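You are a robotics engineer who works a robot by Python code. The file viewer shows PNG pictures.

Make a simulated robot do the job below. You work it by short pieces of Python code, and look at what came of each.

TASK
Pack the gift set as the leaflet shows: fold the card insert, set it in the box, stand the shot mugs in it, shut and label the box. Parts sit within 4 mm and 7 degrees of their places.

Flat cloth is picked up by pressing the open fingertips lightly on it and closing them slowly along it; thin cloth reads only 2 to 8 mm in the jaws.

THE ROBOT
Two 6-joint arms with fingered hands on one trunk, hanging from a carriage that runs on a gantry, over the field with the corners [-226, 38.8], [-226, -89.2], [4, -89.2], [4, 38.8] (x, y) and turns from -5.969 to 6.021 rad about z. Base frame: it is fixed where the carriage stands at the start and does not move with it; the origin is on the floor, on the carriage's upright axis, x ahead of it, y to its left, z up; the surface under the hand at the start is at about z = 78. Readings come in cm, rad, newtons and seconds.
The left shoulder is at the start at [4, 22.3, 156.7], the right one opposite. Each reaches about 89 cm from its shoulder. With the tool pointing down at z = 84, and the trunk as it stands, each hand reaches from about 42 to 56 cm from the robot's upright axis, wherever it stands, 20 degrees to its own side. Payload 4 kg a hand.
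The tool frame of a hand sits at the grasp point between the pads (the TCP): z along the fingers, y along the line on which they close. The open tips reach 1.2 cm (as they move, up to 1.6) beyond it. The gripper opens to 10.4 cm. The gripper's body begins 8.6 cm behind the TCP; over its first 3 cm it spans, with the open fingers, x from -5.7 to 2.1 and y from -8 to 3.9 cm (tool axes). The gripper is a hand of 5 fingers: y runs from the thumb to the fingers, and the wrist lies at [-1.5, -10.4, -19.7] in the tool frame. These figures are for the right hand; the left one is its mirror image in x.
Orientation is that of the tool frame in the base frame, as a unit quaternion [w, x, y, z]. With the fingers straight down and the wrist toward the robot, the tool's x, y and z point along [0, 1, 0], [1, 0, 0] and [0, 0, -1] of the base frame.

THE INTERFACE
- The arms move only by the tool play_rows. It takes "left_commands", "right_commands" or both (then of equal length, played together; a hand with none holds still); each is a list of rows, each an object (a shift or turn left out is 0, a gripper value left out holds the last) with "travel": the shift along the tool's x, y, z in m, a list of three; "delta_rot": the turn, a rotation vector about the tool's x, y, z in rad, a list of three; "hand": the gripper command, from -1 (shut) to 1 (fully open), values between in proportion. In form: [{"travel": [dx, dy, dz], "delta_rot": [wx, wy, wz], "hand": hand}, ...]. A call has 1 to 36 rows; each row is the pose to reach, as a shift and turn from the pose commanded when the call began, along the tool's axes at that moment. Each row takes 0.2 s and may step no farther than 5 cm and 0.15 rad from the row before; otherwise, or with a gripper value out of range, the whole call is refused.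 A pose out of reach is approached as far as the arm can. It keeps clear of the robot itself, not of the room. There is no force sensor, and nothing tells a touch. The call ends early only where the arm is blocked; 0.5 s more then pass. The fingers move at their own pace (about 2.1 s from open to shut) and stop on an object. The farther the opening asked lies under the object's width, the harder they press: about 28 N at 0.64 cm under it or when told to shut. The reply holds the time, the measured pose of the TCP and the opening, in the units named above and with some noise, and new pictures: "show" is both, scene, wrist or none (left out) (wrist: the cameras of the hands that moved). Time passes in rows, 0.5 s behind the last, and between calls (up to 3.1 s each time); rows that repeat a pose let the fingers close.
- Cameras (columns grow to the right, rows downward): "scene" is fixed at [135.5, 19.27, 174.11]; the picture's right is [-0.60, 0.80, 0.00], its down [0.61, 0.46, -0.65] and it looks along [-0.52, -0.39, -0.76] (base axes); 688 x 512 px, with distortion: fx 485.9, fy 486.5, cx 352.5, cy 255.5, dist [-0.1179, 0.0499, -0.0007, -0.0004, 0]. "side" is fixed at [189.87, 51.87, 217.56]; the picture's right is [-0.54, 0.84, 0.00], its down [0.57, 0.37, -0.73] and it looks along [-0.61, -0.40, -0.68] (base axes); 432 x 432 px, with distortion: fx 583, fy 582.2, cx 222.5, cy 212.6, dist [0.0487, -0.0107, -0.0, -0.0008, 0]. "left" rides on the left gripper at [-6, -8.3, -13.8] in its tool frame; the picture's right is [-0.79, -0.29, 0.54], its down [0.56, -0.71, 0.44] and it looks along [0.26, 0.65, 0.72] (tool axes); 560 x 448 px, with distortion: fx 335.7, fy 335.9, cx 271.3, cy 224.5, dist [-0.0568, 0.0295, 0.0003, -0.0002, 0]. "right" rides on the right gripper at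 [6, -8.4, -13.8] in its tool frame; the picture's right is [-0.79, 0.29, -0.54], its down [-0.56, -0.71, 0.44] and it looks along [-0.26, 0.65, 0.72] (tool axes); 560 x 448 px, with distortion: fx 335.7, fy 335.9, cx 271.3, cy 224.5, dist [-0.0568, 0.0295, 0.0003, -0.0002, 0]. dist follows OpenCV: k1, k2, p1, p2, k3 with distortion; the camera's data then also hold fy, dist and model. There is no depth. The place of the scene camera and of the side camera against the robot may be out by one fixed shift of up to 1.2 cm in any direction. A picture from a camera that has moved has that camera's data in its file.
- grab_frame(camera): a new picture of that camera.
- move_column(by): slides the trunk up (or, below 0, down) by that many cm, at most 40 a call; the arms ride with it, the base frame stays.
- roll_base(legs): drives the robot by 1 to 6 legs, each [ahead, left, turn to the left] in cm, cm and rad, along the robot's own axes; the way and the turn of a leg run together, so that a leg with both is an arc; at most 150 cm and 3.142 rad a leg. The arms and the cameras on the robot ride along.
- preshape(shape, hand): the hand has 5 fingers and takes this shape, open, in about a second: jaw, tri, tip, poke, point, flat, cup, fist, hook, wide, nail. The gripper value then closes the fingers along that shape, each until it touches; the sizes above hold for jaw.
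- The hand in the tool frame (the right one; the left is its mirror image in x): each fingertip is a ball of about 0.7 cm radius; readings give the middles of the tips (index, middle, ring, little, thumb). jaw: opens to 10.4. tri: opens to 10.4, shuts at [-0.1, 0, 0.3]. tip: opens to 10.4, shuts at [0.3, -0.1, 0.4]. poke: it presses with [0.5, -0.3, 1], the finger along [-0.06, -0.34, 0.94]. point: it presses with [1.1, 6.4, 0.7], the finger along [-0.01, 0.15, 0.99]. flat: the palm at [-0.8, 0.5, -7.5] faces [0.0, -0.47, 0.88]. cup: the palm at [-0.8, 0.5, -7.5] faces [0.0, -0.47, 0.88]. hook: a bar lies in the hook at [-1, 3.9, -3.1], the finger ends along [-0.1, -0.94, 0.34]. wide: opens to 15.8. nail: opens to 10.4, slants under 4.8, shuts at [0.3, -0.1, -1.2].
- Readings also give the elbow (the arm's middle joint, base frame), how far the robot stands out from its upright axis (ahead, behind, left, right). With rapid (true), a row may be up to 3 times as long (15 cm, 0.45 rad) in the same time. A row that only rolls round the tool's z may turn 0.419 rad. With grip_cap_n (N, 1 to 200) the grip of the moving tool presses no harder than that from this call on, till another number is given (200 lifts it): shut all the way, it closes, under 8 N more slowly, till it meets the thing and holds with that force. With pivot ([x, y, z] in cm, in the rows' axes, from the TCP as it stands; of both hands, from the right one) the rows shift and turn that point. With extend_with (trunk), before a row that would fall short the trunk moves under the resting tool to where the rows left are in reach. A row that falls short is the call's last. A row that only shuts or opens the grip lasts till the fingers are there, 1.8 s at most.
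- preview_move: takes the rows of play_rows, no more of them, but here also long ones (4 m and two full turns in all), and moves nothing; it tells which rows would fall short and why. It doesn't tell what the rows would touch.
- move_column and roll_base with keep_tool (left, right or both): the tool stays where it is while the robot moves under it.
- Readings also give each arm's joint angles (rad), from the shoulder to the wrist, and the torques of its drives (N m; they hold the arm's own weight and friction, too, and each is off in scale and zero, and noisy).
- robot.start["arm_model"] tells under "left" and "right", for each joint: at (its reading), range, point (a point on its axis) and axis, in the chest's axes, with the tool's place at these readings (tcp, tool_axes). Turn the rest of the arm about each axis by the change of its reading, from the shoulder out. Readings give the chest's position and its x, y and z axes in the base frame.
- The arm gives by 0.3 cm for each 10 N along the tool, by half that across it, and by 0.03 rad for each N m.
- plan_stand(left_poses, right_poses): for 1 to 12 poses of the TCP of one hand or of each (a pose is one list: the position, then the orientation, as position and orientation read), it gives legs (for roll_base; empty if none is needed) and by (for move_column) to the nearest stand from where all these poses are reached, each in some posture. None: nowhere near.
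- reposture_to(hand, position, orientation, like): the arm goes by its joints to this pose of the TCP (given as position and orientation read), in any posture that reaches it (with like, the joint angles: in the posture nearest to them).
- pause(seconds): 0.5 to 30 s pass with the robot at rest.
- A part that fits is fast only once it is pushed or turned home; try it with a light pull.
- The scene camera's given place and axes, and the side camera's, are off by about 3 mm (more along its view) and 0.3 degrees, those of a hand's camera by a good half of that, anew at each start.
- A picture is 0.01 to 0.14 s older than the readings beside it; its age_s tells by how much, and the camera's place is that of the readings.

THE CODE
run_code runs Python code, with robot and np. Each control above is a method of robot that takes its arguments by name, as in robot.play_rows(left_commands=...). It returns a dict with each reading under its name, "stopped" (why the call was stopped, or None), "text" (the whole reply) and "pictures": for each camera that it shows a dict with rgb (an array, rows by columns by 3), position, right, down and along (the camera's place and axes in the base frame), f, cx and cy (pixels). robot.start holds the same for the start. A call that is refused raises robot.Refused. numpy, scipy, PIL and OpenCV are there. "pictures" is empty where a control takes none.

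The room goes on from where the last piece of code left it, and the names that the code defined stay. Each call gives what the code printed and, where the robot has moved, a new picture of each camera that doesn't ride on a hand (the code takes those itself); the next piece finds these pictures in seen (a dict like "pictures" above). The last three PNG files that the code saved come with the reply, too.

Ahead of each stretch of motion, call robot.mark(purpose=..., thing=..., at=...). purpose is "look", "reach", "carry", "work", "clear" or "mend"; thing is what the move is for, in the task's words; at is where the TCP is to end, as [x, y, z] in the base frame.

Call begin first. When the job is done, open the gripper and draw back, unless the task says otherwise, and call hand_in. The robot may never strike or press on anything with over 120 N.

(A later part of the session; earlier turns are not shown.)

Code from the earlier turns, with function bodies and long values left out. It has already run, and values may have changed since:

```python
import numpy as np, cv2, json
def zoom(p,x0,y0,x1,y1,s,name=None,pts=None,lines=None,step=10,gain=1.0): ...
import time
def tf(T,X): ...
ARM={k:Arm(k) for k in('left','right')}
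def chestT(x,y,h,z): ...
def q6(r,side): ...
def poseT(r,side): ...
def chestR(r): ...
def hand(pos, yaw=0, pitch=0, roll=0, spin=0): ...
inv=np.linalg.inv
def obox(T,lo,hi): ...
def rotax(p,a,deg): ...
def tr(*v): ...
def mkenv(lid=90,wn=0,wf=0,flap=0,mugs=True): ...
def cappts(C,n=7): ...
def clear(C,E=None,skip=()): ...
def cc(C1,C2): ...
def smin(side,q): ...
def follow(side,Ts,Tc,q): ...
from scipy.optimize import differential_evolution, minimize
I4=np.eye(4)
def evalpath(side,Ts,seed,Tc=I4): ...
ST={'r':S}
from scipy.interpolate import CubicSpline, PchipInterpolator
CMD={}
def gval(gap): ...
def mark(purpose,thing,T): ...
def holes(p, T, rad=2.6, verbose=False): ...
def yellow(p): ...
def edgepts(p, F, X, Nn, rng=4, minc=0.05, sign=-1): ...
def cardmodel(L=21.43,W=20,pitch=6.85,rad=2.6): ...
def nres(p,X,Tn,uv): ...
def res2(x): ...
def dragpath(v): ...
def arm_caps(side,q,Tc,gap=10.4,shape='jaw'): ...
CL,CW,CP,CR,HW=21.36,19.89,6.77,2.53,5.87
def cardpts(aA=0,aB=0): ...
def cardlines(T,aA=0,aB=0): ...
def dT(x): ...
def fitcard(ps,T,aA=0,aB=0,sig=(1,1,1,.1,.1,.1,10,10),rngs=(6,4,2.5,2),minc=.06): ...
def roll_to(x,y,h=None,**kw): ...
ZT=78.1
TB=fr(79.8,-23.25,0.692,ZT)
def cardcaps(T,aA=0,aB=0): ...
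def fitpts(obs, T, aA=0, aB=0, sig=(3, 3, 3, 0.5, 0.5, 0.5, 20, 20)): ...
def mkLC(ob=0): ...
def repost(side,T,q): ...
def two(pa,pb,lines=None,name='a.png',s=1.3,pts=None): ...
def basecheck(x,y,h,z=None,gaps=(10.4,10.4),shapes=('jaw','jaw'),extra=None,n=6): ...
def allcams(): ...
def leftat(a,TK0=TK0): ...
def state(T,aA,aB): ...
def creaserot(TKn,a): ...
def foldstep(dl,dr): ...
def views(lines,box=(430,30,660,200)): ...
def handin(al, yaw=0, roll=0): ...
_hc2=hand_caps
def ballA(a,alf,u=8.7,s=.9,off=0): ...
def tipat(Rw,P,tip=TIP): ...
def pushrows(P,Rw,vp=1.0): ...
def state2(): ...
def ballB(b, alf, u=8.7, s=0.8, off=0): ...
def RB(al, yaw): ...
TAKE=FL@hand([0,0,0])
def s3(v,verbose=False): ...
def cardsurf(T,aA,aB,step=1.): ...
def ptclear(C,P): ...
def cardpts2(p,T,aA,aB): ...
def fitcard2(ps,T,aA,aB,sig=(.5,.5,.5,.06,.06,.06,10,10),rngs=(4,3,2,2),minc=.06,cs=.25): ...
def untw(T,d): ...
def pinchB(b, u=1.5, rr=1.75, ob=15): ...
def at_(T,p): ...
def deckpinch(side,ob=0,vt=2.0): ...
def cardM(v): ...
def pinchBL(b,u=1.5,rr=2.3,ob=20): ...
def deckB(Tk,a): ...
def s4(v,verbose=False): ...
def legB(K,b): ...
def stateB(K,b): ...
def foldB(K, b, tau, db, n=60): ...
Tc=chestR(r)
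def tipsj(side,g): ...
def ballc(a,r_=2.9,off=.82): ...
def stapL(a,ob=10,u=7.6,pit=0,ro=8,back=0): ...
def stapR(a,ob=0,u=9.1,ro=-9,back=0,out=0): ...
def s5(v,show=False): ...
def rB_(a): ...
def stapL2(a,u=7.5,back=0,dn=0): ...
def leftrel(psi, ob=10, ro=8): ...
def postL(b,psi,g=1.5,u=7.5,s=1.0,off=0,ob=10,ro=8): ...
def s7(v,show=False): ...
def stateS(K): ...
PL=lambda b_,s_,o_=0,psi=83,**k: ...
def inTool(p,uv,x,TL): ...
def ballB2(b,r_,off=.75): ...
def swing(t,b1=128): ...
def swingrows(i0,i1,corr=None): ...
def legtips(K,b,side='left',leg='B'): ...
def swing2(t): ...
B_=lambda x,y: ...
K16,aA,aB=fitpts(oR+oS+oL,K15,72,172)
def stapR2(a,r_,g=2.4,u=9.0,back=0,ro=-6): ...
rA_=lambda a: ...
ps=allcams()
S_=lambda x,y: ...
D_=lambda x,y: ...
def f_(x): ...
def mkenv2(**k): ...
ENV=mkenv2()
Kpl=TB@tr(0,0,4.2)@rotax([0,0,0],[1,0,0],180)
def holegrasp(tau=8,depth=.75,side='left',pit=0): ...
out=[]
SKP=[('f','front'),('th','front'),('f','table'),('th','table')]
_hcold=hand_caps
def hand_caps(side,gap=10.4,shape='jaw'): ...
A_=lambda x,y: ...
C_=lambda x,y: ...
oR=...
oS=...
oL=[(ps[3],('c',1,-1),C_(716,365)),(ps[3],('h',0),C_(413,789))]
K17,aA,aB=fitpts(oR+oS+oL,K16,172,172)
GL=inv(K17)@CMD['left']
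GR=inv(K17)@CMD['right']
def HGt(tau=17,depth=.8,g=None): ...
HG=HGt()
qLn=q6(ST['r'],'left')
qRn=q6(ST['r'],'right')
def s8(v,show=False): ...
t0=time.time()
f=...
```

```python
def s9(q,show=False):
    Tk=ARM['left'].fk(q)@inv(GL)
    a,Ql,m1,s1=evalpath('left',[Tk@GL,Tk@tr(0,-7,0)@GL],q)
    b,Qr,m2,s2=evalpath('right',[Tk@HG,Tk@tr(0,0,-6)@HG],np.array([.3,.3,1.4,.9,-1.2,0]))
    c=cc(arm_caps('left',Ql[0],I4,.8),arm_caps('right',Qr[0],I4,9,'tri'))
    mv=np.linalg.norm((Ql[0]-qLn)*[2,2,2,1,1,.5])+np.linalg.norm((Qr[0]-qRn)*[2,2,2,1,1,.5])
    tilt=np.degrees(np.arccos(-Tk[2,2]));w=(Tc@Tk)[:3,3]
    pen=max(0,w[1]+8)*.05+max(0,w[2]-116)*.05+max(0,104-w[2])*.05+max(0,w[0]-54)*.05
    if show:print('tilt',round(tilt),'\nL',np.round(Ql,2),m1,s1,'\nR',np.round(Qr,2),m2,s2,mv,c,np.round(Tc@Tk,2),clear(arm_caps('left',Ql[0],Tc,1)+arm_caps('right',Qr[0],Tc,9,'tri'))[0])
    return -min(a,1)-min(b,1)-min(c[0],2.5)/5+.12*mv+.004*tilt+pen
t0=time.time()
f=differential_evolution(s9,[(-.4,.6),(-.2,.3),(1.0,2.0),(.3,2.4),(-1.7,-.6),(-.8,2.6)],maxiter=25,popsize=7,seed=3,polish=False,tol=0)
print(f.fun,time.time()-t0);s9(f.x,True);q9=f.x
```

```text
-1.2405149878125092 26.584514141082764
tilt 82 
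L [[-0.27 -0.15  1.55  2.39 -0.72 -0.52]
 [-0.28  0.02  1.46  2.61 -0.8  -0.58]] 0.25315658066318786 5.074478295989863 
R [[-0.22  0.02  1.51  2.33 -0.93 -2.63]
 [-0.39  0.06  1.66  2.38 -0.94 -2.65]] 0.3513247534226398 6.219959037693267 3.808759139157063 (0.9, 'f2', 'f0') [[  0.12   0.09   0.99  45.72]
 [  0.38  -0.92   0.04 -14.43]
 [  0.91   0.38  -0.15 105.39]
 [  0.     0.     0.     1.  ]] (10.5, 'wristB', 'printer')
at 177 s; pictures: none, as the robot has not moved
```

```python
for q in([0.14,0.05,1.63,1.31,-1.34,1.94],[0.2,-.1,1.3,1.3,-1.2,1.6],[0.1,-.1,1.4,1.3,-1.0,1.3],[0.1,-.15,1.4,1.5,-.9,.8],[0.2,-.1,1.2,1.6,-1.0,.8]):
    print(round(s9(np.array(q),True),2))
```

```text
tilt 35 
L [[ 0.14  0.05  1.63  1.31 -1.34  1.94]
 [ 0.13  0.19  1.5   1.49 -1.32  1.79]] 0.45143 7.841376593747498 
R [[-0.1  -0.4   1.77 -1.87 -0.79 -0.47]
 [-0.29 -0.4   1.77 -2.35 -0.57 -0.15]] 0.0 7.436394835030376 6.1375478173894225 (15.4, 'f3', 'wristA') [[  1.     0.04  -0.09  47.49]
 [ -0.02  -0.82  -0.57  -8.14]
 [ -0.09   0.57  -0.81 115.64]
 [  0.     0.     0.     1.  ]] (20.7, 'f0', 'flap')
3.79
tilt 38 
L [[ 0.2  -0.1   1.3   1.3  -1.2   1.6 ]
 [ 0.23  0.02  1.12  1.48 -1.21  1.43]] 0.30143 5.719370489606823 
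R [[-0.09 -0.4   1.83 -1.16 -0.89 -0.51]
 [-0.15 -0.4   1.83 -1.72 -0.67 -0.5 ]] 0.0 5.985921488362124 5.482651360521295 (14.3, 'elbow', 'elbow') [[  1.     0.02  -0.01  47.18]
 [  0.01  -0.79  -0.62 -15.28]
 [ -0.02   0.62  -0.79 108.73]
 [  0.     0.     0.     1.  ]] (13.8, 'palm', 'green')
2.79
tilt 38 
L [[ 0.1  -0.1   1.4   1.3  -1.    1.3 ]
 [ 0.13  0.05  1.24  1.52 -1.01  1.14]] 0.30143 5.672892948161514 
R [[-0.26 -0.4   1.91 -0.44 -0.59 -0.86]
 [-0.23 -0.4   2.17 -0.59 -0.66 -1.57]] 0.0 5.598061789470026 4.94790697437271 (14.5, 'f2', 'f0') [[  0.94  -0.04   0.33  47.58]
 [  0.14  -0.84  -0.52 -14.66]
 [  0.3    0.54  -0.79 105.32]
 [  0.     0.     0.     1.  ]] (13.1, 'f0', 'wingN2')
2.29
tilt 55 
L [[ 0.1  -0.15  1.4   1.5  -0.9   0.8 ]
 [ 0.16  0.    1.22  1.74 -0.94  0.65]] 0.25143000000000004 5.142043138386267 
R [[-0.36 -0.4   1.96  0.59 -0.33 -1.48]
 [-0.51 -0.4   2.16  0.68 -0.51 -1.74]] 0.0 4.333736936608747 4.546968309902364 (4.9, 'f3', 'f0') [[  0.73  -0.21   0.65  48.89]
 [  0.21  -0.84  -0.5  -18.17]
 [  0.65   0.5   -0.57 106.78]
 [  0.     0.     0.     1.  ]] (14.3, 'f0', 'flap')
0.35
tilt 53 
L [[ 0.2  -0.1   1.2   1.6  -1.    0.8 ]
 [ 0.32  0.03  0.89  1.82 -1.09  0.59]] 0.30143 3.886121646030818 
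R [[-0.34 -0.4   1.87  0.16 -0.23 -1.25]
 [-0.48 -0.4   2.12  0.42 -0.44 -1.75]] 0.0 3.4744989568434335 4.802807679388201 (8.4, 'f3', 'f0') [[  0.81  -0.24   0.53  48.61]
 [  0.15  -0.79  -0.59 -17.37]
 [  0.56   0.56  -0.61 105.36]
 [  0.     0.     0.     1.  ]] (13.2, 'f0', 'wingN2')
1.15
at 177 s; pictures: none, as the robot has not moved
```

```python
def s8(v,show=False):
    Tk=cardM(v)
    a,Ql,m1,s1=evalpath('left',[Tk@GL,Tk@tr(0,-7,0)@GL],np.array([0,0,1.9,1.6,-1.0,1.5]))
    b,Qr,m2,s2=evalpath('right',[Tk@HG,Tk@tr(0,0,-6)@HG],np.array([0,.1,1.9,.5,-1.1,-.5]))
    c=cc(arm_caps('left',Ql[0],I4,.8),arm_caps('right',Qr[0],I4,9,'tri'))
    mv=np.linalg.norm((Ql[0]-qLn)*[2,2,2,1,1,.5])+np.linalg.norm((Qr[0]-qRn)*[2,2,2,1,1,.5])
    tilt=np.degrees(np.arccos(-Tk[2,2]))
    if show:print(np.round(v,1),'tilt',round(tilt),'\nL',np.round(Ql,2),m1,s1,'\nR',np.round(Qr,2),m2,s2,mv,c,np.round((Tc@Tk),2),clear(arm_caps('left',Ql[0],Tc,1)+arm_caps('right',Qr[0],Tc,9,'tri'))[0])
    return -min(a,1)-min(b,1)-min(c[0],2)/5+.08*mv+.003*tilt
t0=time.time()
f=differential_evolution(s8,[(42,58),(-12,4),(-50,-30),(-10,50),(-45,10),(165,215)],maxiter=25,popsize=7,seed=2,polish=False,tol=0)
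print(f.fun,time.time()-t0);s8(f.x,True);V8=f.x
```

```text
-0.871351539393012 32.69206786155701
[ 57.2  -7.3 -47.6  22.4  -4.5 194.7] tilt 15 
L [[ 0.48 -0.4   1.13 -0.11 -1.18  2.16]
 [ 0.37 -0.34  1.41 -0.02 -1.35  2.09]] 0.0 10.32071421604264 
R [[ 0.37 -0.1   1.36  0.64 -1.21 -0.28]
 [ 0.38 -0.08  1.52  0.63 -1.36 -0.17]] 0.29789648821011805 9.227261879415236 5.222695612946723 (2.0, 'f2', 'f0') [[  0.97   0.25   0.01  59.21]
 [  0.24  -0.94   0.26 -18.81]
 [  0.08  -0.25  -0.96 104.08]
 [  0.     0.     0.     1.  ]] (3.4, 'fc', 'flap')
at 177 s; pictures: none, as the robot has not moved
```

```python
HG=rotax([0,0,0],[0,0,1],180)@holegrasp(17,.8,'right');print(np.round(tf(HG,[[.95,4.9,.33],[-.1,-5,.25],[-1.5,-10.4,-19.7]]),2))
def s9(q,show=False):
    Tk=ARM['left'].fk(q)@inv(GL)
    a,Ql,m1,s1=evalpath('left',[Tk@GL,Tk@tr(0,-7,0)@GL],q)
    b,Qr,m2,s2=evalpath('right',[Tk@HG,Tk@tr(0,0,-6)@HG],np.array([.1,.1,1.6,1.3,-1.0,1.2]))
    c=cc(arm_caps('left',Ql[0],I4,.8),arm_caps('right',Qr[0],I4,9,'tip'))
    mv=np.linalg.norm((Ql[0]-qLn)*[2,2,2,1,1,.5])+np.linalg.norm((Qr[0]-qRn)*[2,2,2,1,1,.5])
    tilt=np.degrees(np.arccos(-Tk[2,2]));w=(Tc@Tk)[:3,3]
    pen=max(0,w[1]+8)*.05+max(0,w[2]-116)*.05+max(0,106-w[2])*.05+max(0,w[0]-54)*.05
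    if show:print('tilt',round(tilt),'\nL',np.round(Ql,2),m1,s1,'\nR',np.round(Qr,2),m2,s2,mv,c,np.round(Tc@Tk,2),clear(arm_caps('left',Ql[0],Tc,1)+arm_caps('right',Qr[0],Tc,9,'tip')+cardcaps(Tc@Tk,86,172))[0])
    return -min(a,1)-min(b,1)-min(c[0],2)/5+.12*mv+.002*tilt+pen
t0=time.time()
f=differential_evolution(s9,[(-.4,.5),(-.2,.3),(1.2,2.1),(1.0,2.6),(-1.6,-.6),(-1.8,1.0)],maxiter=25,popsize=7,seed=3,polish=False,tol=0)
print(f.fun,time.time()-t0);s9(f.x,True);q9=f.x
```

```text
[[ -4.98   0.01   0.84]
 [  4.98  -0.01   0.76]
 [ 10.5   -6.63 -18.08]]
-1.141804838431657 34.24482178688049
tilt 138 
L [[-0.07 -0.16  1.24  2.5  -1.15 -1.79]
 [-0.2  -0.04  1.42  2.58 -1.12 -1.72]] 0.23794297942237178 6.132353884542546 
R [[-0.08 -0.21  1.23  2.48 -0.63  0.82]
 [-0.08 -0.16  1.04  2.63 -0.8   0.69]] 0.18977321601947558 3.935752927111614 2.8986848722573684 (1.7, 'f2', 'th') [[ -0.67   0.36   0.65  53.53]
 [ -0.35  -0.92   0.16 -13.66]
 [  0.66  -0.12   0.74 106.11]
 [  0.     0.     0.     1.  ]] (8.4, 'card', 'flap')
at 177 s; pictures: none, as the robot has not moved
```

```python
HG=holegrasp(17,.8,'right')
def s9(q,show=False):
    Tk=ARM['left'].fk(q)@inv(GL)
    a,Ql,m1,s1=evalpath('left',[Tk@GL,Tk@tr(0,-7,0)@GL],q)
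    b,Qr,m2,s2=evalpath('right',[Tk@HG,Tk@tr(0,0,-6)@HG],np.array([.2,0,1.5,.8,-1.1,-.5]))
    c=cc(arm_caps('left',Ql[0],I4,.8),arm_caps('right',Qr[0],I4,9,'tip'))
    mv=np.linalg.norm((Ql[0]-qLn)*[2,2,2,1,1,.5])+np.linalg.norm((Qr[0]-qRn)*[2,2,2,1,1,.5])
    tilt=np.degrees(np.arccos(-Tk[2,2]));w=(Tc@Tk)[:3,3]
    pen=max(0,w[1]+8)*.05+max(0,w[2]-116)*.05+max(0,104-w[2])*.05+max(0,w[0]-53)*.05
    if show:print('tilt',round(tilt),'\nL',np.round(Ql,2),m1,s1,'\nR',np.round(Qr,2),m2,s2,mv,c,np.round(Tc@Tk,2),clear(arm_caps('left',Ql[0],Tc,1)+arm_caps('right',Qr[0],Tc,9,'tip')+cardcaps(Tc@Tk,86,172))[0])
    return -min(a,1)-min(b,1)-min(c[0],1.5)/5+.08*mv+.002*tilt+pen
t0=time.time()
f=differential_evolution(s9,[(-.3,.6),(-.25,.1),(1.0,2.0),(-.6,1.6),(-1.5,-.5),(.4,2.7)],maxiter=25,popsize=7,seed=4,polish=False,tol=0)
print(f.fun,time.time()-t0);s9(f.x,True);q9=f.x
```

```text
-1.3284808312353877 32.01220154762268
tilt 74 
L [[-0.11 -0.17  1.78  1.44 -0.73  0.4 ]
 [-0.11  0.06  1.74  1.69 -0.69  0.36]] 0.23570324012277538 4.733943677741948 
R [[-0.24 -0.14  1.53  2.61 -0.65 -2.74]
 [-0.42 -0.17  1.73  2.54 -0.66 -2.69]] 0.22715521435740071 5.095771946989159 4.571820723392439 (1.6, 'f2', 'f0') [[  0.3   -0.15   0.94  49.95]
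 [  0.13  -0.97  -0.2  -13.87]
 [  0.95   0.18  -0.27 108.05]
 [  0.     0.     0.     1.  ]] (11.3, 'card', 'green')
at 177 s; pictures: none, as the robot has not moved
```

```python
wl=tf(GL,[1.5,-10.4,-19.7]);wr=tf(HG,[-1.5,-10.4,-19.7]);print(wl,wr)
K0=rotax([0,0,0],[0,0,1],27)@rotax([0,0,0],[1,0,0],180)
d=K0[:3,:3]@(wl-wr);ax=np.cross(d/np.linalg.norm(d),[0,1,0]);K0=rotax([0,0,0],ax/np.linalg.norm(ax),np.degrees(np.arcsin(np.linalg.norm(ax))))@K0
mid=(wl+wr)/2
for phi in(0,20,40,60):
  for (wx,wz) in((38,-26),(34,-32),(42,-34),(32,-40)):
    Kq=rotax([0,0,0],[0,1,0],-phi)@K0;Kq=tr(*(np.array([wx,0,wz])-Kq[:3,:3]@mid))@Kq
    o=[]
    for s,G_ in(('left',GL),('right',HG)):
        qs=ARM[s].allik(Kq@G_,7);qs=[q for q in qs if q[4]<0]
        o.append([(np.round(q,2).tolist(),round(float(smin(s,q)),1)) for q in qs])
    print(phi,wx,wz,np.round((Tc@Kq)[:3,3]),o)
```

```text
[  3.08 -19.87 -13.93] [-10.5    6.63 -18.08]
0 38 -26 [ 47. -12. 109.] [[], []]
0 34 -32 [ 43. -11. 103.] [[], []]
0 42 -34 [ 51. -12. 101.] [[([0.11, -0.35, 1.56, 0.08, -1.19, 2.06], 10.0)], [([0.11, -0.35, 1.6, 0.26, -1.22, -0.31], 10.1)]]
0 32 -40 [ 41. -11.  95.] [[([-0.16, -0.38, 1.67, 0.11, -1.05, 1.94], 9.5)], [([-0.17, -0.38, 1.71, 0.3, -1.1, -0.46], 9.6)]]
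20 38 -26 [ 52. -12. 112.] [[], []]
20 34 -32 [ 48. -12. 106.] [[], []]
20 42 -34 [ 56. -13. 104.] [[([0.11, -0.35, 1.58, 0.17, -0.9, 1.88], 8.8)], [([0.11, -0.34, 1.63, 0.38, -0.96, -0.55], 9.1)]]
20 32 -40 [ 47. -11.  98.] [[([-0.17, -0.38, 1.7, 0.27, -0.79, 1.71], 8.2)], [([-0.17, -0.36, 1.75, 0.48, -0.87, -0.74], 8.4)]]
40 38 -26 [ 56. -13. 117.] [[], []]
40 34 -32 [ 52. -12. 111.] [[], []]
40 42 -34 [ 60. -14. 109.] [[([0.11, -0.34, 1.63, 0.39, -0.65, 1.6], 7.0)], [([0.1, -0.32, 1.67, 0.61, -0.76, -0.86], 7.4)]]
40 32 -40 [ 50. -12. 103.] [[([-0.18, -0.36, 1.77, 0.59, -0.59, 1.35], 6.3)], [([-0.18, -0.33, 1.8, 0.8, -0.71, -1.1], 6.6)]]
60 38 -26 [ 58. -13. 123.] [[], []]
60 34 -32 [ 54. -13. 117.] [[], [([-0.15, -0.39, 2.03, 0.92, -0.76, -1.29], 6.5)]]
60 42 -34 [ 62. -14. 115.] [[([0.09, -0.31, 1.71, 0.81, -0.49, 1.16], 5.0)], [([0.09, -0.28, 1.73, 1.01, -0.63, -1.3], 5.5)]]
60 32 -40 [ 52. -12. 109.] [[([-0.19, -0.29, 1.84, 1.15, -0.48, 0.82], 4.2)], [([-0.2, -0.26, 1.85, 1.27, -0.63, -1.58], 4.9)]]
at 177 s; pictures: none, as the robot has not moved
```

```python
for tau in(6,9,12):
  for (y,h,z) in((-24,40,128),(-32,40,126),(-36,40,128),(-32,55,130),(-40,50,130)):
    HG=holegrasp(tau,.6,'right');T_c=chestT(3.8,y,np.radians(h),z);q,e=ARM['right'].ik(inv(T_c)@tr(0,0,.2)@Kpl@HG,np.array([0.5,0.5,1.2,0.7,-1.1,0]))
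    C=arm_caps('right',q,T_c,9,'tip')
    print(tau,y,h,z,np.round(q,2),round(smin('right',q),1),[clear([c for c in C if c[3] in nm])[0] for nm in(('fc','palm'),('cam',),('wristA','wristB','fore','elbow','upper'))])
HG=holegrasp(9,.6,'right');wr=tf(HG,[-1.5,-10.4,-19.7]);mid=(wl+wr)/2
K0=rotax([0,0,0],[0,0,1],27)@rotax([0,0,0],[1,0,0],180)
d=K0[:3,:3]@(wl-wr);ax=np.cross(d/np.linalg.norm(d),[0,1,0]);K0=rotax([0,0,0],ax/np.linalg.norm(ax),np.degrees(np.arcsin(np.linalg.norm(ax))))@K0
def KQ(v):
    Kq=rotax([0,0,0],[1,0,0],v[5])@rotax([0,0,0],[0,0,1],v[4])@rotax([0,0,0],[0,1,0],-v[0])@K0;return tr(*(np.array(v[1:4])-Kq[:3,:3]@mid))@Kq
def seeds(phi):
    t=phi/60;return np.array([0,-.3,1.7,.1+.8*t*t,-1.15+.65*t,2.05-t]),np.array([0,-.3,1.7,.3+.8*t*t,-1.2+.55*t,-.35-1.05*t])
def s10(v,show=False):
    Tk=KQ(v);sl,sr=seeds(v[0])
    a,Ql,m1,s1=evalpath('left',[Tk@GL],sl);b,Qr,m2,s2=evalpath('right',[Tk@HG,Tk@tr(0,0,-4)@HG],sr);w=(Tc@Tk)[:3,3]
    pen=max(0,101-w[2])*.05+max(0,w[0]-56)*.05+max(0,w[2]-118)*.05
    if show:print(np.round(v,1),'\nL',np.round(Ql,2),m1,s1,'\nR',np.round(Qr,2),m2,s2,np.round(Tc@Tk,2),clear(arm_caps('left',Ql[0],Tc,1)+arm_caps('right',Qr[0],Tc,9,'tip')+cardcaps(Tc@Tk,86,172))[0])
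    return -min(a,b,.6)+pen+.001*v[0]
for lo,hi in((0,40),(40,85)):
    f=differential_evolution(s10,[(lo,hi),(26,50),(-3,3),(-46,-26),(-20,20),(-25,25)],maxiter=20,popsize=6,seed=4,polish=False,tol=0);print(f.fun);s10(f.x,True)
```

```text
6 -24 40 128 [ 0.4   0.5   1.25  0.59 -1.06 -0.03] 8.4 [(-0.1, 'fc', 'front'), (-0.2, 'cam', 'lid'), (-1.0, 'wristA', 'flap')]
6 -32 40 126 [ 0.55  0.34  1.18  0.4  -1.11 -0.  ] 9.0 [(-0.1, 'fc', 'front'), (-0.2, 'cam', 'lid'), (-1.1, 'wristA', 'flap')]
6 -36 40 128 [ 0.63  0.26  1.01  0.32 -1.02 -0.02] 8.1 [(-0.1, 'fc', 'front'), (-0.2, 'cam', 'lid'), (-1.1, 'wristA', 'flap')]
6 -32 55 130 [ 0.13  0.71  1.35  0.63 -0.9   0.29] 7.5 [(-0.1, 'fc', 'front'), (-0.2, 'cam', 'lid'), (-1.0, 'wristA', 'flap')]
6 -40 50 130 [ 0.49  0.4   1.09  0.37 -0.97  0.13] 8.2 [(-0.1, 'fc', 'front'), (-0.2, 'cam', 'lid'), (-1.1, 'wristA', 'flap')]
9 -24 40 128 [ 0.41  0.52  1.23  0.66 -1.06 -0.04] 8.0 [(-0.4, 'fc', 'front'), (0.6, 'cam', 'lid'), (0.0, 'wristA', 'flap')]
9 -32 40 126 [ 0.55  0.36  1.16  0.47 -1.11 -0.  ] 8.6 [(-0.4, 'fc', 'front'), (0.6, 'cam', 'lid'), (-0.0, 'wristA', 'flap')]
9 -36 40 128 [ 0.64  0.27  1.    0.39 -1.02 -0.03] 7.7 [(-0.4, 'fc', 'front'), (0.6, 'cam', 'lid'), (0.0, 'wristA', 'flap')]
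9 -32 55 130 [ 0.14  0.73  1.34  0.72 -0.88  0.27] 7.1 [(-0.4, 'fc', 'front'), (0.6, 'cam', 'lid'), (-0.0, 'wristA', 'flap')]
9 -40 50 130 [ 0.49  0.42  1.08  0.45 -0.97  0.12] 7.8 [(-0.4, 'fc', 'front'), (0.6, 'cam', 'lid'), (-0.1, 'wristA', 'flap')]
12 -24 40 128 [ 0.43  0.54  1.2   0.73 -1.06 -0.06] 7.6 [(-0.6, 'fc', 'front'), (1.5, 'cam', 'lid'), (1.2, 'wristA', 'flap')]
12 -32 40 126 [ 0.56  0.38  1.14  0.54 -1.11 -0.01] 8.1 [(-0.6, 'fc', 'front'), (1.5, 'cam', 'lid'), (1.1, 'wristA', 'flap')]
12 -36 40 128 [ 0.65  0.29  0.98  0.46 -1.03 -0.04] 7.2 [(-0.6, 'fc', 'front'), (1.5, 'cam', 'lid'), (1.1, 'wristA', 'flap')]
12 -32 55 130 [ 0.14  0.75  1.31  0.8  -0.87  0.25] 6.7 [(-0.6, 'fc', 'front'), (1.5, 'cam', 'lid'), (1.0, 'wristA', 'flap')]
12 -40 50 130 [ 0.5   0.44  1.06  0.53 -0.96  0.1 ] 7.3 [(-0.6, 'fc', 'front'), (1.5, 'cam', 'lid'), (1.0, 'wristA', 'flap')]
-0.17531108818838073
[  1.6  47.7  -2.7 -34.7 -13.9  -6.2] 
L [[ 0.42 -0.33  1.08  0.26 -1.03  1.91]] 0.07150039765582189 8.778552793199323 
R [[ 0.18 -0.31  1.49  0.01 -1.01 -0.16]
 [ 0.18 -0.33  1.61 -0.02 -1.13 -0.16]] 0.06718037953279987 9.472982090277227 [[  0.99   0.13   0.07  56.42]
 [  0.13  -0.99   0.05 -19.33]
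 [  0.08  -0.04  -1.   100.48]
 [  0.     0.     0.     1.  ]] (-0.1, 'card', 'lid')
-0.5351395075106913
[ 64.9  29.9   2.8 -45.8  -6.6  12.4] 
L [[-0.19 -0.2   1.77  1.34 -0.5   0.49]] 0.20015538584825807 3.899991753344141 
R [[-0.19 -0.16  1.49  2.33 -0.6  -2.53]
 [-0.32 -0.18  1.66  2.25 -0.59 -2.45]] 0.22434531749614992 3.8347053233895587 [[  0.38   0.11   0.92  51.13]
 [  0.21  -0.98   0.03 -11.3 ]
 [  0.9    0.18  -0.39 104.15]
 [  0.     0.     0.     1.  ]] (7.9, 'card', 'green')
at 177 s; pictures: none, as the robot has not moved
```

```python
import inspect
np.set_printoptions(precision=2,suppress=True,linewidth=150)
print('K17',K17);print('GL',GL);print('GR',GR);print('Kpl',Kpl);print('Tc',Tc)
print(ST['r']['text'])
```

```text
K17 [[ -0.47   0.88  -0.03  54.63]
 [ -0.79  -0.44  -0.42  -6.85]
 [ -0.39  -0.18   0.9  117.12]
 [  0.     0.     0.     1.  ]]
GL [[-0.98  0.07  0.17  8.64]
 [ 0.15 -0.2   0.97 -3.18]
 [ 0.1   0.98  0.19 -0.18]
 [ 0.    0.    0.    1.  ]]
GR [[-0.03  0.01 -1.    8.96]
 [ 1.    0.09 -0.03  4.25]
 [ 0.09 -1.   -0.01  0.21]
 [ 0.    0.    0.    1.  ]]
Kpl [[  0.77   0.64   0.    79.8 ]
 [  0.64  -0.77  -0.   -23.25]
 [  0.     0.    -1.    82.3 ]
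 [  0.     0.     0.     1.  ]]
Tc [[  0.99   0.15   0.     3.75]
 [ -0.15   0.99  -0.    -2.95]
 [ -0.     0.     1.   151.65]
 [  0.     0.     0.     1.  ]]
time: 176.5
left_position: [47.53, -12.18, 114.35]
left_orientation: [0.536, 0.716, 0.15, 0.422]
left_finger_gap: 0.87
left_shape: jaw
left_fingertips: [[-0.73, 1.3, 0.3], [1.08, 1.18, 0.23], [2.73, 1.04, -0.19], [4.53, 1.06, -1.18], [0.03, -0.28, 0.12]]
left_joint angles: [-0.192, -0.155, 0.0, 1.672, 2.087, -1.028, -2.576]
left_joint torques: [6.52, -5.74, 1.71, 8.68, 1.49, -0.7, 0.12]
left_elbow: [6.64, 13.83, 117.81]
right_position: [54.15, -16.02, 113.02]
right_orientation: [0.813, -0.532, 0.166, -0.167]
right_finger_gap: 1.2
right_shape: jaw
right_fingertips: [[0.61, 0.91, 0.38], [-1.05, 0.56, 0.43], [-2.6, 0.47, 0.12], [-4.35, 0.49, -1.21], [0.19, -2.56, 0.36]]
right_joint angles: [0.136, 0.051, 0.0, 1.634, 1.307, -1.342, 1.941]
right_joint torques: [10.56, -1.25, -0.15, 8.49, 0.97, -0.53, -0.18]
right_elbow: [11.41, -28.13, 118.0]
right joints allow a turn about the tool's z of: [1.222, -1.396]
trunk travel left (down, up): [-68.9, 11.1]
robot x, y, heading: [3.76, -2.85, -0.148]
stands out: [54.1, 9.4, 28.6, 31.1]
chest position: [3.74, -2.95, 151.65]
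chest axes: [[0.9885, -0.1513, 0.0], [0.1513, 0.9885, 0.0], [0.0, 0.0, 1.0]]
at 177 s; pictures: none, as the robot has not moved
```

```python
ps=allcams()
two(ps[3],ps[2],cardlines(K17,172,172))
zoom(ps[0],250,20,680,340,2.6,'b.png',step=20)
zoom(ps[1],100,60,400,330,3.5,'c.png',step=20)
```

```text
at 177 s; pictures: a.png, b.png, c.png
```

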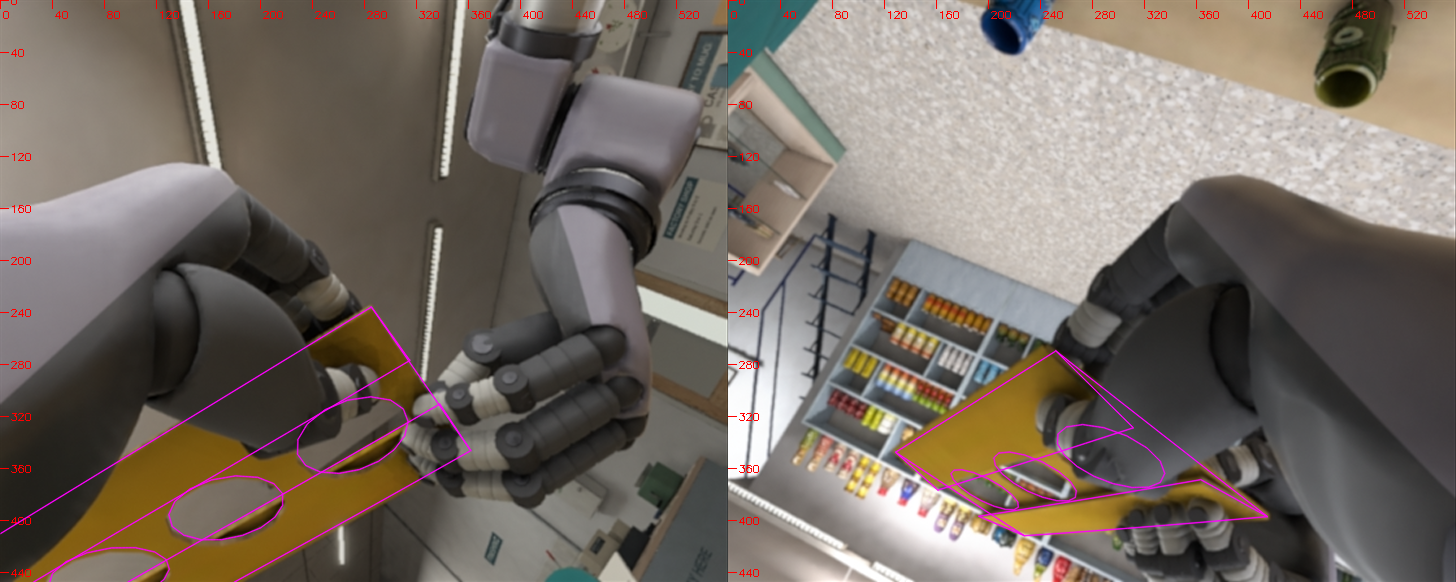

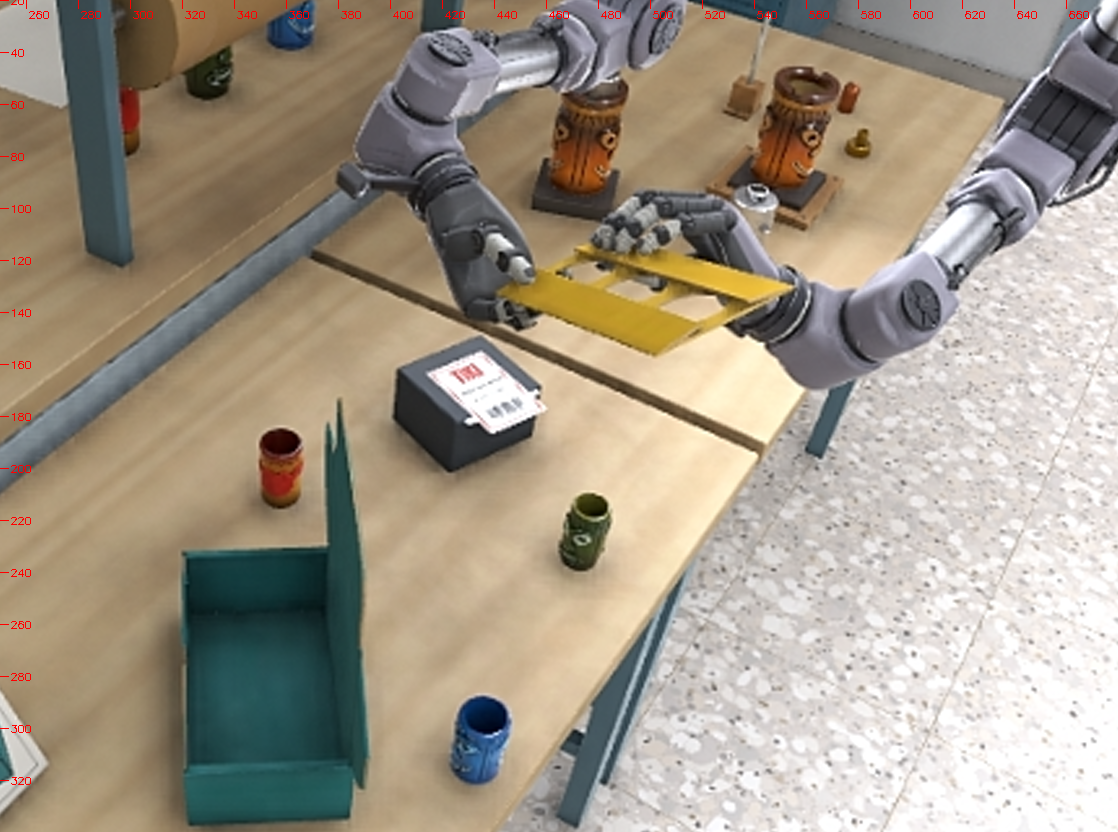

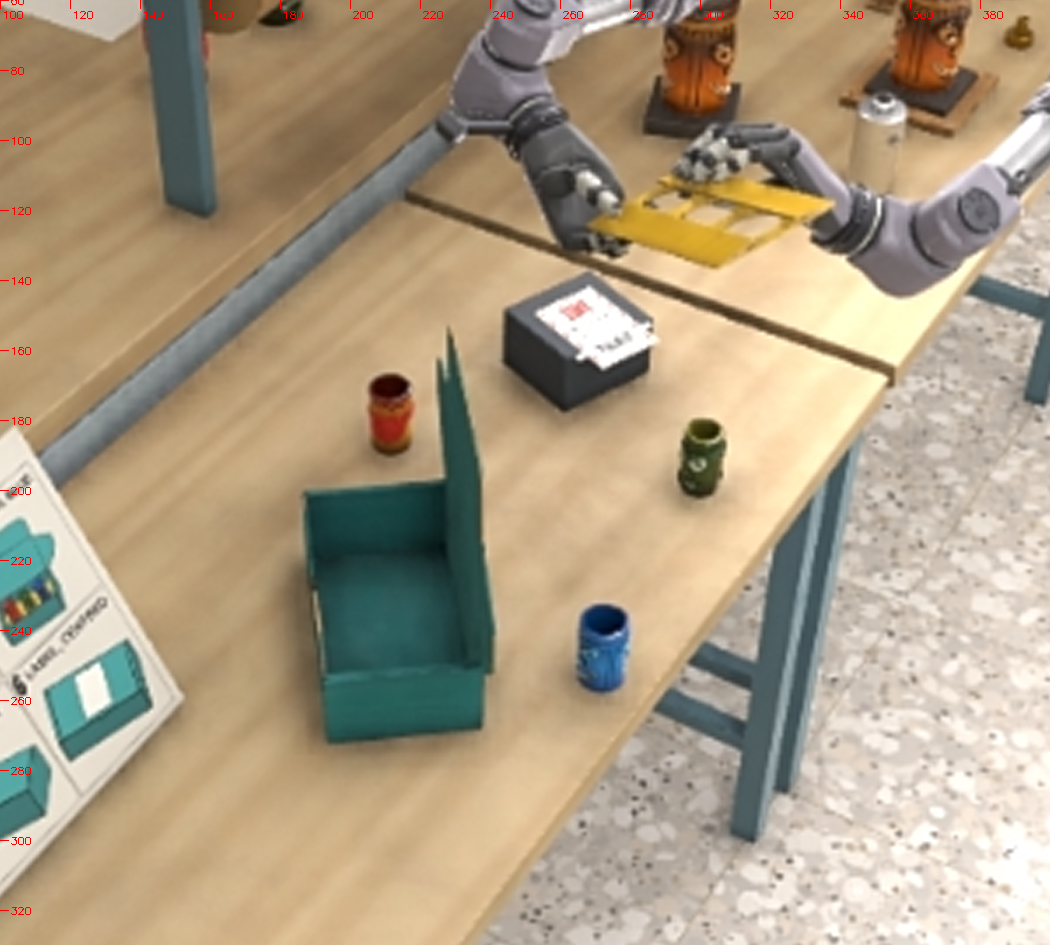

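```python
print(ARM['right'].lo if hasattr(ARM['right'],'lo') else vars(ARM['right']).keys())
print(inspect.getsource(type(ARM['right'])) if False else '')
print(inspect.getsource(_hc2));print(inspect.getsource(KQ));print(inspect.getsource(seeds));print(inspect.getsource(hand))
HG=holegrasp(10,1.0,'right');print(HG)
def clr_all(C,E=None):
    E=ENV if E is None else E; X,r,nm=cappts(C);out=[]
    for k,(Ti,c,h) in E.items():
        d=np.abs(tf(Ti,X)-c)-h;d=np.linalg.norm(np.maximum(d,0),axis=1)+np.minimum(d.max(1),0)-r
        for n in set(nm):
            out.append((round(float(d[nm==n].min()),1),str(n),k))
    return sorted(out)
res=[]
for y in(-20,-24,-28,-32,-36):
  for h in(20,30,40,50,60):
    for z in(122,128,134,140):
        T_=chestT(3.8,y,np.radians(h),z);Ts=[tr(0,0,dz)@Kpl@HG for dz in(10,5,0)]
        Q=follow('right',Ts,T_,ARM['right'].ik(inv(T_)@Ts[0],np.array([.5,.45,1.2,.55,-1.1,0]),it=60)[0])
        if Q is None:continue
        m=min(ARM['right'].margin(v) for v in Q);s=min(smin('right',v) for v in Q)
        c=min(clear([c for c in arm_caps('right',v,T_,8.5,'tip') if c[3] in('upper','elbow','fore','wristA','wristB')])[0] for v in Q)
        res.append((y,h,z,round(m,2),round(s,1),c,Q[-1].round(2)))
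for r_ in sorted(res,key=lambda r:-min(r[3]/.25,r[4]/5,r[5][0]/1.2+.3))[:25]:print(r_)
```

```text
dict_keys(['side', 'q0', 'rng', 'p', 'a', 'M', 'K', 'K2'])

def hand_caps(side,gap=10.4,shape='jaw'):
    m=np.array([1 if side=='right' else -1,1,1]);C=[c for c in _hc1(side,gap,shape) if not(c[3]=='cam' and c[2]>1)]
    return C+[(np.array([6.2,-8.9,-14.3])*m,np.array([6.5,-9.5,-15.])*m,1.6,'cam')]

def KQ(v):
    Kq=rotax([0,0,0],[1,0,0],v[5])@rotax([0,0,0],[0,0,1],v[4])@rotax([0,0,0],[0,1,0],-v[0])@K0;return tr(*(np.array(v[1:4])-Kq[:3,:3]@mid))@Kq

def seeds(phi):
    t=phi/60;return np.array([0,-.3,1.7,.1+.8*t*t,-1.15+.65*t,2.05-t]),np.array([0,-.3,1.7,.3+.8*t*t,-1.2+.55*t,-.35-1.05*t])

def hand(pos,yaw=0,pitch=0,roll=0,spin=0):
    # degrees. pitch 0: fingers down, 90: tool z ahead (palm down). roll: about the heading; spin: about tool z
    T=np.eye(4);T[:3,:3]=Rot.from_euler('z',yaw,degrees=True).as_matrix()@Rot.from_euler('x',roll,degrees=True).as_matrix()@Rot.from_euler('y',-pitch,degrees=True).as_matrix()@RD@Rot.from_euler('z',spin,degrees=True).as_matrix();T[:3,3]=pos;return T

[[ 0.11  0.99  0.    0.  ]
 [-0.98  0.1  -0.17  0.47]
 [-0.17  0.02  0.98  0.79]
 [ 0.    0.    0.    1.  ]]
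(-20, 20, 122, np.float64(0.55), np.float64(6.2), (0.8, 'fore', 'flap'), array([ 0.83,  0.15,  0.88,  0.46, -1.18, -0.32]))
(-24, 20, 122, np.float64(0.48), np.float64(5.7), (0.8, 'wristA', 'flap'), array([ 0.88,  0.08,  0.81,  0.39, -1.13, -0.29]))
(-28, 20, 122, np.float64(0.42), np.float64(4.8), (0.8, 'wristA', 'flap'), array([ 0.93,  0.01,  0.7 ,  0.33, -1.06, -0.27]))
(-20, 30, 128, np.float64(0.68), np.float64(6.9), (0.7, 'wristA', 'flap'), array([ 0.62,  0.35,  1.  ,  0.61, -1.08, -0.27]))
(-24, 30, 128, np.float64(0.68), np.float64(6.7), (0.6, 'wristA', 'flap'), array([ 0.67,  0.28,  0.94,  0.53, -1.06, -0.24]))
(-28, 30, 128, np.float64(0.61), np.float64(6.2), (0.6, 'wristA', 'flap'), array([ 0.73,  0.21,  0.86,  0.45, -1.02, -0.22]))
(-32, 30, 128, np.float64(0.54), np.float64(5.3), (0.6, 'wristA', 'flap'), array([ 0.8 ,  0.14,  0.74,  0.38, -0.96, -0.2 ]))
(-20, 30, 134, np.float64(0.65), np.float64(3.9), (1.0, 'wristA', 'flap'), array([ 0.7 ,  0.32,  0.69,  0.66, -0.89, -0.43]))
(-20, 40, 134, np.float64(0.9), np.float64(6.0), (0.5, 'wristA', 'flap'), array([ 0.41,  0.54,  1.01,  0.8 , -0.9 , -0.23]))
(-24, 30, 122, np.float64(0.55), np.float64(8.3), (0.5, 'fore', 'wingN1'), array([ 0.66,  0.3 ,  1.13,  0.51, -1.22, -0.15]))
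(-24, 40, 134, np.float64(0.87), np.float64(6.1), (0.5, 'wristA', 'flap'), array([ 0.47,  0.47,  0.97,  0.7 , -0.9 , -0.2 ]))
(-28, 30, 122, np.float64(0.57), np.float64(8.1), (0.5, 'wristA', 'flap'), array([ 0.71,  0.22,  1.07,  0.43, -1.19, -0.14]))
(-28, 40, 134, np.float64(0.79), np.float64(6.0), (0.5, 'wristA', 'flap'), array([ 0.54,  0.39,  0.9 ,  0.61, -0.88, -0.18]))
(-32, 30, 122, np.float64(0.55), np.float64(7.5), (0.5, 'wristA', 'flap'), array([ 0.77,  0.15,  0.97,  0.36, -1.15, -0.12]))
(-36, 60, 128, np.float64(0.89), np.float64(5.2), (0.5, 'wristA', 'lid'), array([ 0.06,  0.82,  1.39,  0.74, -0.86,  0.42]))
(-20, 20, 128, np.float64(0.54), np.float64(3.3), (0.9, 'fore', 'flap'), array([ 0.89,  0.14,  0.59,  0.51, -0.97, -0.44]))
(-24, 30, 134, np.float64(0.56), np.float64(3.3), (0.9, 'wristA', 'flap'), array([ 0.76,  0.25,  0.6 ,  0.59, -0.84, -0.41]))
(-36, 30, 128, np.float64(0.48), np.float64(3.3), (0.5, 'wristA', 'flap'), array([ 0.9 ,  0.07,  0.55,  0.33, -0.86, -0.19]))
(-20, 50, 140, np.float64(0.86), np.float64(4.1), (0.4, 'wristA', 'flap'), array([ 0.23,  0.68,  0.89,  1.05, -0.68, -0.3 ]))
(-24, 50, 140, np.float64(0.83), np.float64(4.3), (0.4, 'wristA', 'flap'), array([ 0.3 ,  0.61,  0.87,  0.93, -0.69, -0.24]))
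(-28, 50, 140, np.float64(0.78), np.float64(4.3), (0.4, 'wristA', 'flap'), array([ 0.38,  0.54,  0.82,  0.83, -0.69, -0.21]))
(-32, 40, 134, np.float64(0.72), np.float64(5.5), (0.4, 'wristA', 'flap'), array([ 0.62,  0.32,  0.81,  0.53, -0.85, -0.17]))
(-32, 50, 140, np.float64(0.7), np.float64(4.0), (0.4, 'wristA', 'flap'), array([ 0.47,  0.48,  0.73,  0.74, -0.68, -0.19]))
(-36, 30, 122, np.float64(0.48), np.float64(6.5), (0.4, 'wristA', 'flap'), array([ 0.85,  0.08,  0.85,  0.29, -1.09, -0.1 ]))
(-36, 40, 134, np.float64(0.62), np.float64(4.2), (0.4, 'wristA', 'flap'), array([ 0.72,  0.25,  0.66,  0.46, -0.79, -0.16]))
at 177 s; pictures: none, as the robot has not moved
```

```python
print(basecheck(3.8,-22,0,gaps=(1,1),extra=cardcaps(K17,172,172)))
print(ARM['right'].rng)
Tn=chestT(3.8,-22,0,151.65)
qL0=q6(ST['r'],'left');qR0=q6(ST['r'],'right')
from scipy.optimize import minimize
iGL=inv(GL)
def hov(x,show=False,tau=10):
    Tk=ARM['left'].fk(x)@iGL;H=holegrasp(tau,1.0,'right')
    b,Qr,m2,s2=evalpath('right',[Tk@H,Tk@tr(0,0,-3)@H,Tk@tr(0,0,-6)@H],hov.seed)
    m1=ARM['left'].margin(x);s1=smin('left',x);w=(Tn@Tk)[:3,3]
    # left must be able to draw back along -v
    a,Ql,m1,s1=evalpath('left',[Tk@GL,Tk@tr(0,-4,2.8)@GL,Tk@tr(2,-9,2.8)@GL],x)
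    pen=max(0,106-w[2])*.02+max(0,w[0]-52)*.03+max(0,w[2]-122)*.05
    if show:
        CLc=arm_caps('left',x,Tn,1);CRc=arm_caps('right',Qr[0],Tn,9,'tip')
        print('L',Ql.round(2),m1,s1,'\nR',Qr.round(2),m2,s2,'\n',(Tn@Tk).round(2),clear(CLc+CRc+cardcaps(Tn@Tk,86,172))[0],cc(CLc,CRc))
    return -min(a,b,.9)+pen+.01*np.abs(x-qL0).sum()+.01*np.abs(Qr[0]-qR0).sum()
hov.seed=np.array([-0.19,-0.16,1.49,2.33,-0.6,-2.53])
x0=np.array([-0.19,-0.2,1.77,1.34,-0.5,0.49])
hov(x0,True)
f=minimize(hov,x0,method='Nelder-Mead',options=dict(maxfev=700,xatol=.01,fatol=.003,initial_simplex=np.vstack([x0,x0+np.eye(6)*.15])))
print(f.fun);hov(f.x,True);xH=f.x
```

```text
[(5.4, 'wristB', 'roll', 'right', 5), (5.4, 'wristB', 'roll', 'right', 6), (6.6, 'wristB', 'roll', 'right', 7)]
[[-1.15  2.97]
 [-0.4   2.57]
 [ 0.03  2.51]
 [-2.86  2.86]
 [-2.01  2.01]
 [-3.    3.  ]]
L [[-0.19 -0.2   1.77  1.34 -0.5   0.49]
 [-0.13 -0.05  1.68  1.55 -0.47  0.42]
 [-0.16  0.11  1.72  1.66 -0.44  0.47]] 0.20143 3.024641939481549 
R [[-0.18 -0.16  1.48  2.3  -0.6  -2.49]
 [-0.28 -0.17  1.62  2.23 -0.59 -2.42]
 [-0.37 -0.18  1.73  2.18 -0.59 -2.37]] 0.22096823818297945 3.7474877996053153 
 [[  0.34   0.26   0.9   51.99]
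 [  0.27  -0.95   0.17 -23.06]
 [  0.9    0.19  -0.4  104.29]
 [  0.     0.     0.     1.  ]] (6.3, 'card', 'wingN2') (1.6, 'f2', 'f0')
-0.5806368883901294
L [[-0.18 -0.19  1.79  1.52 -0.67  0.39]
 [-0.1  -0.05  1.66  1.72 -0.64  0.31]
 [-0.1   0.1   1.66  1.86 -0.62  0.32]] 0.2091346486568043 4.169529312012706 
R [[-0.31 -0.15  1.64  2.53 -0.57 -2.79]
 [-0.4  -0.17  1.74  2.48 -0.57 -2.76]
 [-0.49 -0.19  1.83  2.44 -0.58 -2.73]] 0.20850953491268065 4.190640807771309 
 [[  0.31   0.08   0.95  49.58]
 [  0.29  -0.96  -0.01 -26.56]
 [  0.91   0.28  -0.32 107.79]
 [  0.     0.     0.     1.  ]] (10.6, 'card', 'printer') (1.6, 'f2', 'f0')
at 177 s; pictures: none, as the robot has not moved
```

```python
Kn=Tn@inv(Tc)@K17
TRrel=Kn@tr(6,0,0)@GR
qR1,e=ARM['right'].ik(inv(Tn)@TRrel,qR0);print(qR1,e)
KH=Tn@ARM['left'].fk(xH)@iGL
qR2,e=ARM['right'].ik(inv(Tn)@KH@tr(0,0,-7)@HG,np.array([-0.49,-0.19,1.83,2.44,-0.58,-2.73]));print(qR2,e)
def simflip(qsL,qsR,n=25,verbose=True,Tch=None):
    Tch=Tn if Tch is None else Tch
    def P(qs):
        qs=np.array(qs);s=np.linspace(0,1,len(qs));return PchipInterpolator(s,qs)(np.linspace(0,1,n))
    out=[]
    for a,b in zip(P(qsL),P(qsR)):
        A=arm_caps('left',a,Tch,1);B=arm_caps('right',b,Tch,10.4,'tip');K=Tch@ARM['left'].fk(a)@iGL;C=cardcaps(K,86,172)
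        o=(cc(A,B),cc(C,B),cc(C,[c for c in A if c[3] in('upper','elbow','fore','wristA','wristB')]),clear(A+B+C)[0],round(smin('left',a),1),round(smin('right',b),1),tf(K,[-CL/2,0,0]).round(0),(Tch@ARM['right'].fk(b))[:3,3].round(0))
        out.append(o)
        if verbose:print(*o)
    return out
o=simflip([qL0,xH],[qR1,qR2],13)
```

```text
[ 0.08  0.19  1.61  1.46 -1.31  1.87] 0.003279864536585766
[-0.52 -0.2   1.86  2.42 -0.59 -2.72] 0.01618451168428195
(8.5, 'f0', 'th') (4.1, 'card', 'th') (14.6, 'card', 'wristA') (7.0, 'wristB', 'roll') 6.5 8.2 [ 58.  -9. 121.] [ 53. -32. 111.]
(5.3, 'f0', 'th') (2.8, 'card', 'f0') (15.1, 'card', 'wristA') (8.6, 'elbow', 'roll') 6.3 8.0 [ 61. -10. 117.] [ 51. -30. 112.]
(3.9, 'th', 'f0') (0.5, 'card', 'f0') (15.1, 'card', 'wristB') (7.3, 'card', 'flap') 6.2 7.8 [ 62. -11. 113.] [ 49. -28. 113.]
(1.3, 'f2', 'f0') (-0.6, 'card', 'f0') (15.1, 'card', 'wristB') (5.1, 'card', 'flap') 6.0 7.5 [ 62. -13. 109.] [ 47. -27. 114.]
(-0.5, 'f2', 'f0') (-0.1, 'card', 'fc') (15.1, 'card', 'wristB') (3.4, 'card', 'flap') 5.8 7.2 [ 62. -14. 105.] [ 45. -25. 114.]
(-0.3, 'f0', 'f0') (-0.3, 'card', 'fc') (15.1, 'card', 'wristB') (3.1, 'card', 'flap') 5.7 6.9 [ 61. -16. 101.] [ 44. -24. 114.]
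(-0.5, 'f0', 'f0') (0.3, 'card', 'fc') (15.0, 'card', 'wristB') (2.7, 'card', 'wingN0') 5.5 6.5 [ 59. -18.  98.] [ 44. -23. 114.]
(0.8, 'f0', 'f0') (0.6, 'card', 'f0') (15.0, 'card', 'wristB') (2.6, 'card', 'wingN0') 5.4 6.1 [ 57. -20.  96.] [ 43. -23. 113.]
(2.2, 'th', 'fc') (1.1, 'card', 'f0') (15.0, 'card', 'wristB') (2.5, 'card', 'wingN2') 5.2 5.7 [ 55. -22.  95.] [ 44. -22. 113.]
(2.7, 'th', 'f0') (2.4, 'card', 'f0') (15.0, 'card', 'wristB') (4.6, 'card', 'wingN2') 5.1 5.3 [ 52. -24.  94.] [ 44. -23. 112.]
(2.1, 'th', 'f0') (3.5, 'card', 'f0') (15.0, 'card', 'wristB') (7.4, 'card', 'wingN2') 4.9 4.9 [ 50. -26.  95.] [ 44. -24. 112.]
(2.4, 'th', 'f0') (4.7, 'card', 'f0') (15.0, 'card', 'wristB') (9.6, 'card', 'wingN2') 4.8 4.5 [ 48. -28.  96.] [ 44. -25. 111.]
(4.2, 'th', 'f0') (6.0, 'card', 'f0') (15.0, 'card', 'wristB') (9.6, 'elbow', 'tiki') 4.7 4.2 [ 46. -30.  98.] [ 44. -27. 110.]
at 177 s; pictures: none, as the robot has not moved
```

```python
def flipcost(v,verbose=False):
    mL=(qL0+xH)/2+np.r_[v[0],v[1],v[2],0,0,0];mR=(qR1+qR2)/2+np.r_[v[3],v[4],v[5],0,v[6],0]
    o=simflip([qL0,mL,xH],[qR1,mR,qR2],13,verbose)
    c=sum(max(0,6-a[0][0])**2+max(0,6-a[1][0])**2+max(0,6-a[3][0])**2 for a in o[1:-1])+sum(max(0,4.3-a[4])**2*5+max(0,4.3-a[5])**2*5 for a in o)
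    return c+20*np.sum(np.square(v))+500*max(0,.15-ARM['left'].margin(mL))+500*max(0,.15-ARM['right'].margin(mR))
import time;t0=time.time()
v0=np.array([0,0,.1,-.15,.15,.1,0.])
f=minimize(flipcost,v0,method='Nelder-Mead',options=dict(maxfev=250,xatol=.02,fatol=.1,initial_simplex=np.vstack([v0,v0+np.eye(7)*.12])))
print(time.time()-t0,f.x,f.fun);flipcost(f.x,True);vF=f.x
```

```text
23.71968102455139 [ 0.02  0.19  0.13 -0.11  0.16 -0.06  0.09] 2.1609692660357456
(8.5, 'f0', 'th') (4.1, 'card', 'th') (14.6, 'card', 'wristA') (7.0, 'wristB', 'roll') 6.5 8.2 [ 58.  -9. 121.] [ 53. -32. 111.]
(7.9, 'f0', 'th') (6.1, 'card', 'f0') (15.1, 'card', 'wristA') (7.3, 'wristB', 'roll') 6.4 7.9 [ 61.  -8. 119.] [ 50. -32. 109.]
(9.5, 'f0', 'th') (6.4, 'card', 'f0') (15.1, 'card', 'wristB') (7.6, 'elbow', 'roll') 6.3 7.5 [ 62.  -8. 117.] [ 47. -31. 108.]
(10.7, 'th', 'f0') (6.7, 'card', 'f0') (15.1, 'card', 'wristB') (7.8, 'elbow', 'roll') 6.2 7.1 [ 63.  -8. 114.] [ 44. -31. 107.]
(11.2, 'th', 'f0') (7.0, 'card', 'f0') (15.1, 'card', 'wristB') (8.0, 'elbow', 'roll') 6.0 6.7 [ 64.  -8. 111.] [ 42. -30. 106.]
(11.5, 'th', 'f0') (7.2, 'card', 'f0') (15.1, 'card', 'wristB') (7.0, 'card', 'flap') 5.8 6.3 [ 63.  -9. 108.] [ 40. -30. 105.]
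(11.5, 'th', 'f0') (7.3, 'card', 'f0') (15.0, 'card', 'wristB') (6.7, 'card', 'flap') 5.7 6.0 [ 62. -10. 104.] [ 39. -29. 104.]
(11.1, 'th', 'f0') (7.4, 'card', 'f0') (15.0, 'card', 'wristB') (7.1, 'card', 'flap') 5.5 5.6 [ 60. -11. 101.] [ 39. -29. 104.]
(10.3, 'th', 'f0') (7.7, 'card', 'f0') (15.0, 'card', 'wristB') (7.1, 'card', 'wingN0') 5.3 5.2 [ 57. -14.  98.] [ 39. -28. 104.]
(9.0, 'th', 'f0') (7.4, 'card', 'f0') (15.0, 'card', 'wristB') (6.5, 'card', 'wingN1') 5.2 4.9 [ 55. -17.  96.] [ 40. -27. 104.]
(7.5, 'th', 'f0') (7.2, 'card', 'f0') (15.0, 'card', 'wristB') (5.9, 'card', 'wingN2') 5.0 4.6 [ 52. -21.  96.] [ 41. -26. 105.]
(5.8, 'th', 'f0') (6.9, 'card', 'f0') (15.0, 'card', 'wristB') (8.1, 'card', 'wingN2') 4.9 4.4 [ 49. -25.  96.] [ 42. -26. 107.]
(4.2, 'th', 'f0') (6.0, 'card', 'f0') (15.0, 'card', 'wristB') (9.6, 'elbow', 'tiki') 4.7 4.2 [ 46. -30.  98.] [ 44. -27. 110.]
at 177 s; pictures: none, as the robot has not moved
```

```python
mark('carry','card insert',Tn@inv(Tc)@K17@GL)
r=roll_to(3.75,-22,0)
Tc=chestR(r);print(Tc, r['right_fingertips'],r['left_fingertips'])
ps=allcams()
Kc=poseT(r,'left')@iGL;print(inv(Kc)@poseT(r,'right'))
two(ps[3],ps[2],cardlines(Kc,172,172))
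```

```text
t 179.3 stopped None base [3.37, -21.96, -0.004] chest [3.66, -22.03, 151.67]
left [48.44, -24.76, 114.43] [0.503, 0.702, 0.201, 0.462] gap 0.87 q [-0.19 -0.16  1.67  2.09 -1.03 -2.57]
right [55.37, -27.58, 112.97] [0.822, -0.544, 0.127, -0.11] gap 0.01 q [ 0.13  0.05  1.64  1.3  -1.34  1.94]
[[  1.     0.     0.     3.66]
 [ -0.     1.    -0.   -22.03]
 [ -0.     0.     1.   151.67]
 [  0.     0.     0.     1.  ]] [[0.56, 0.25, 0.37], [-1.03, 0.07, 0.3], [-2.6, -0.02, -0.09], [-4.34, 0.08, -1.3], [0.18, -1.33, 0.2]] [[-0.73, 1.3, 0.3], [1.02, 1.26, 0.3], [2.73, 1.04, -0.19], [4.6, 1.03, -1.26], [0.03, -0.28, 0.12]]
[[-0.03  0.01 -1.    9.16]
 [ 1.    0.09 -0.03  4.42]
 [ 0.09 -1.   -0.02 -0.06]
 [ 0.    0.    0.    1.  ]]
at 179 s; pictures: scene, side, a.png
```

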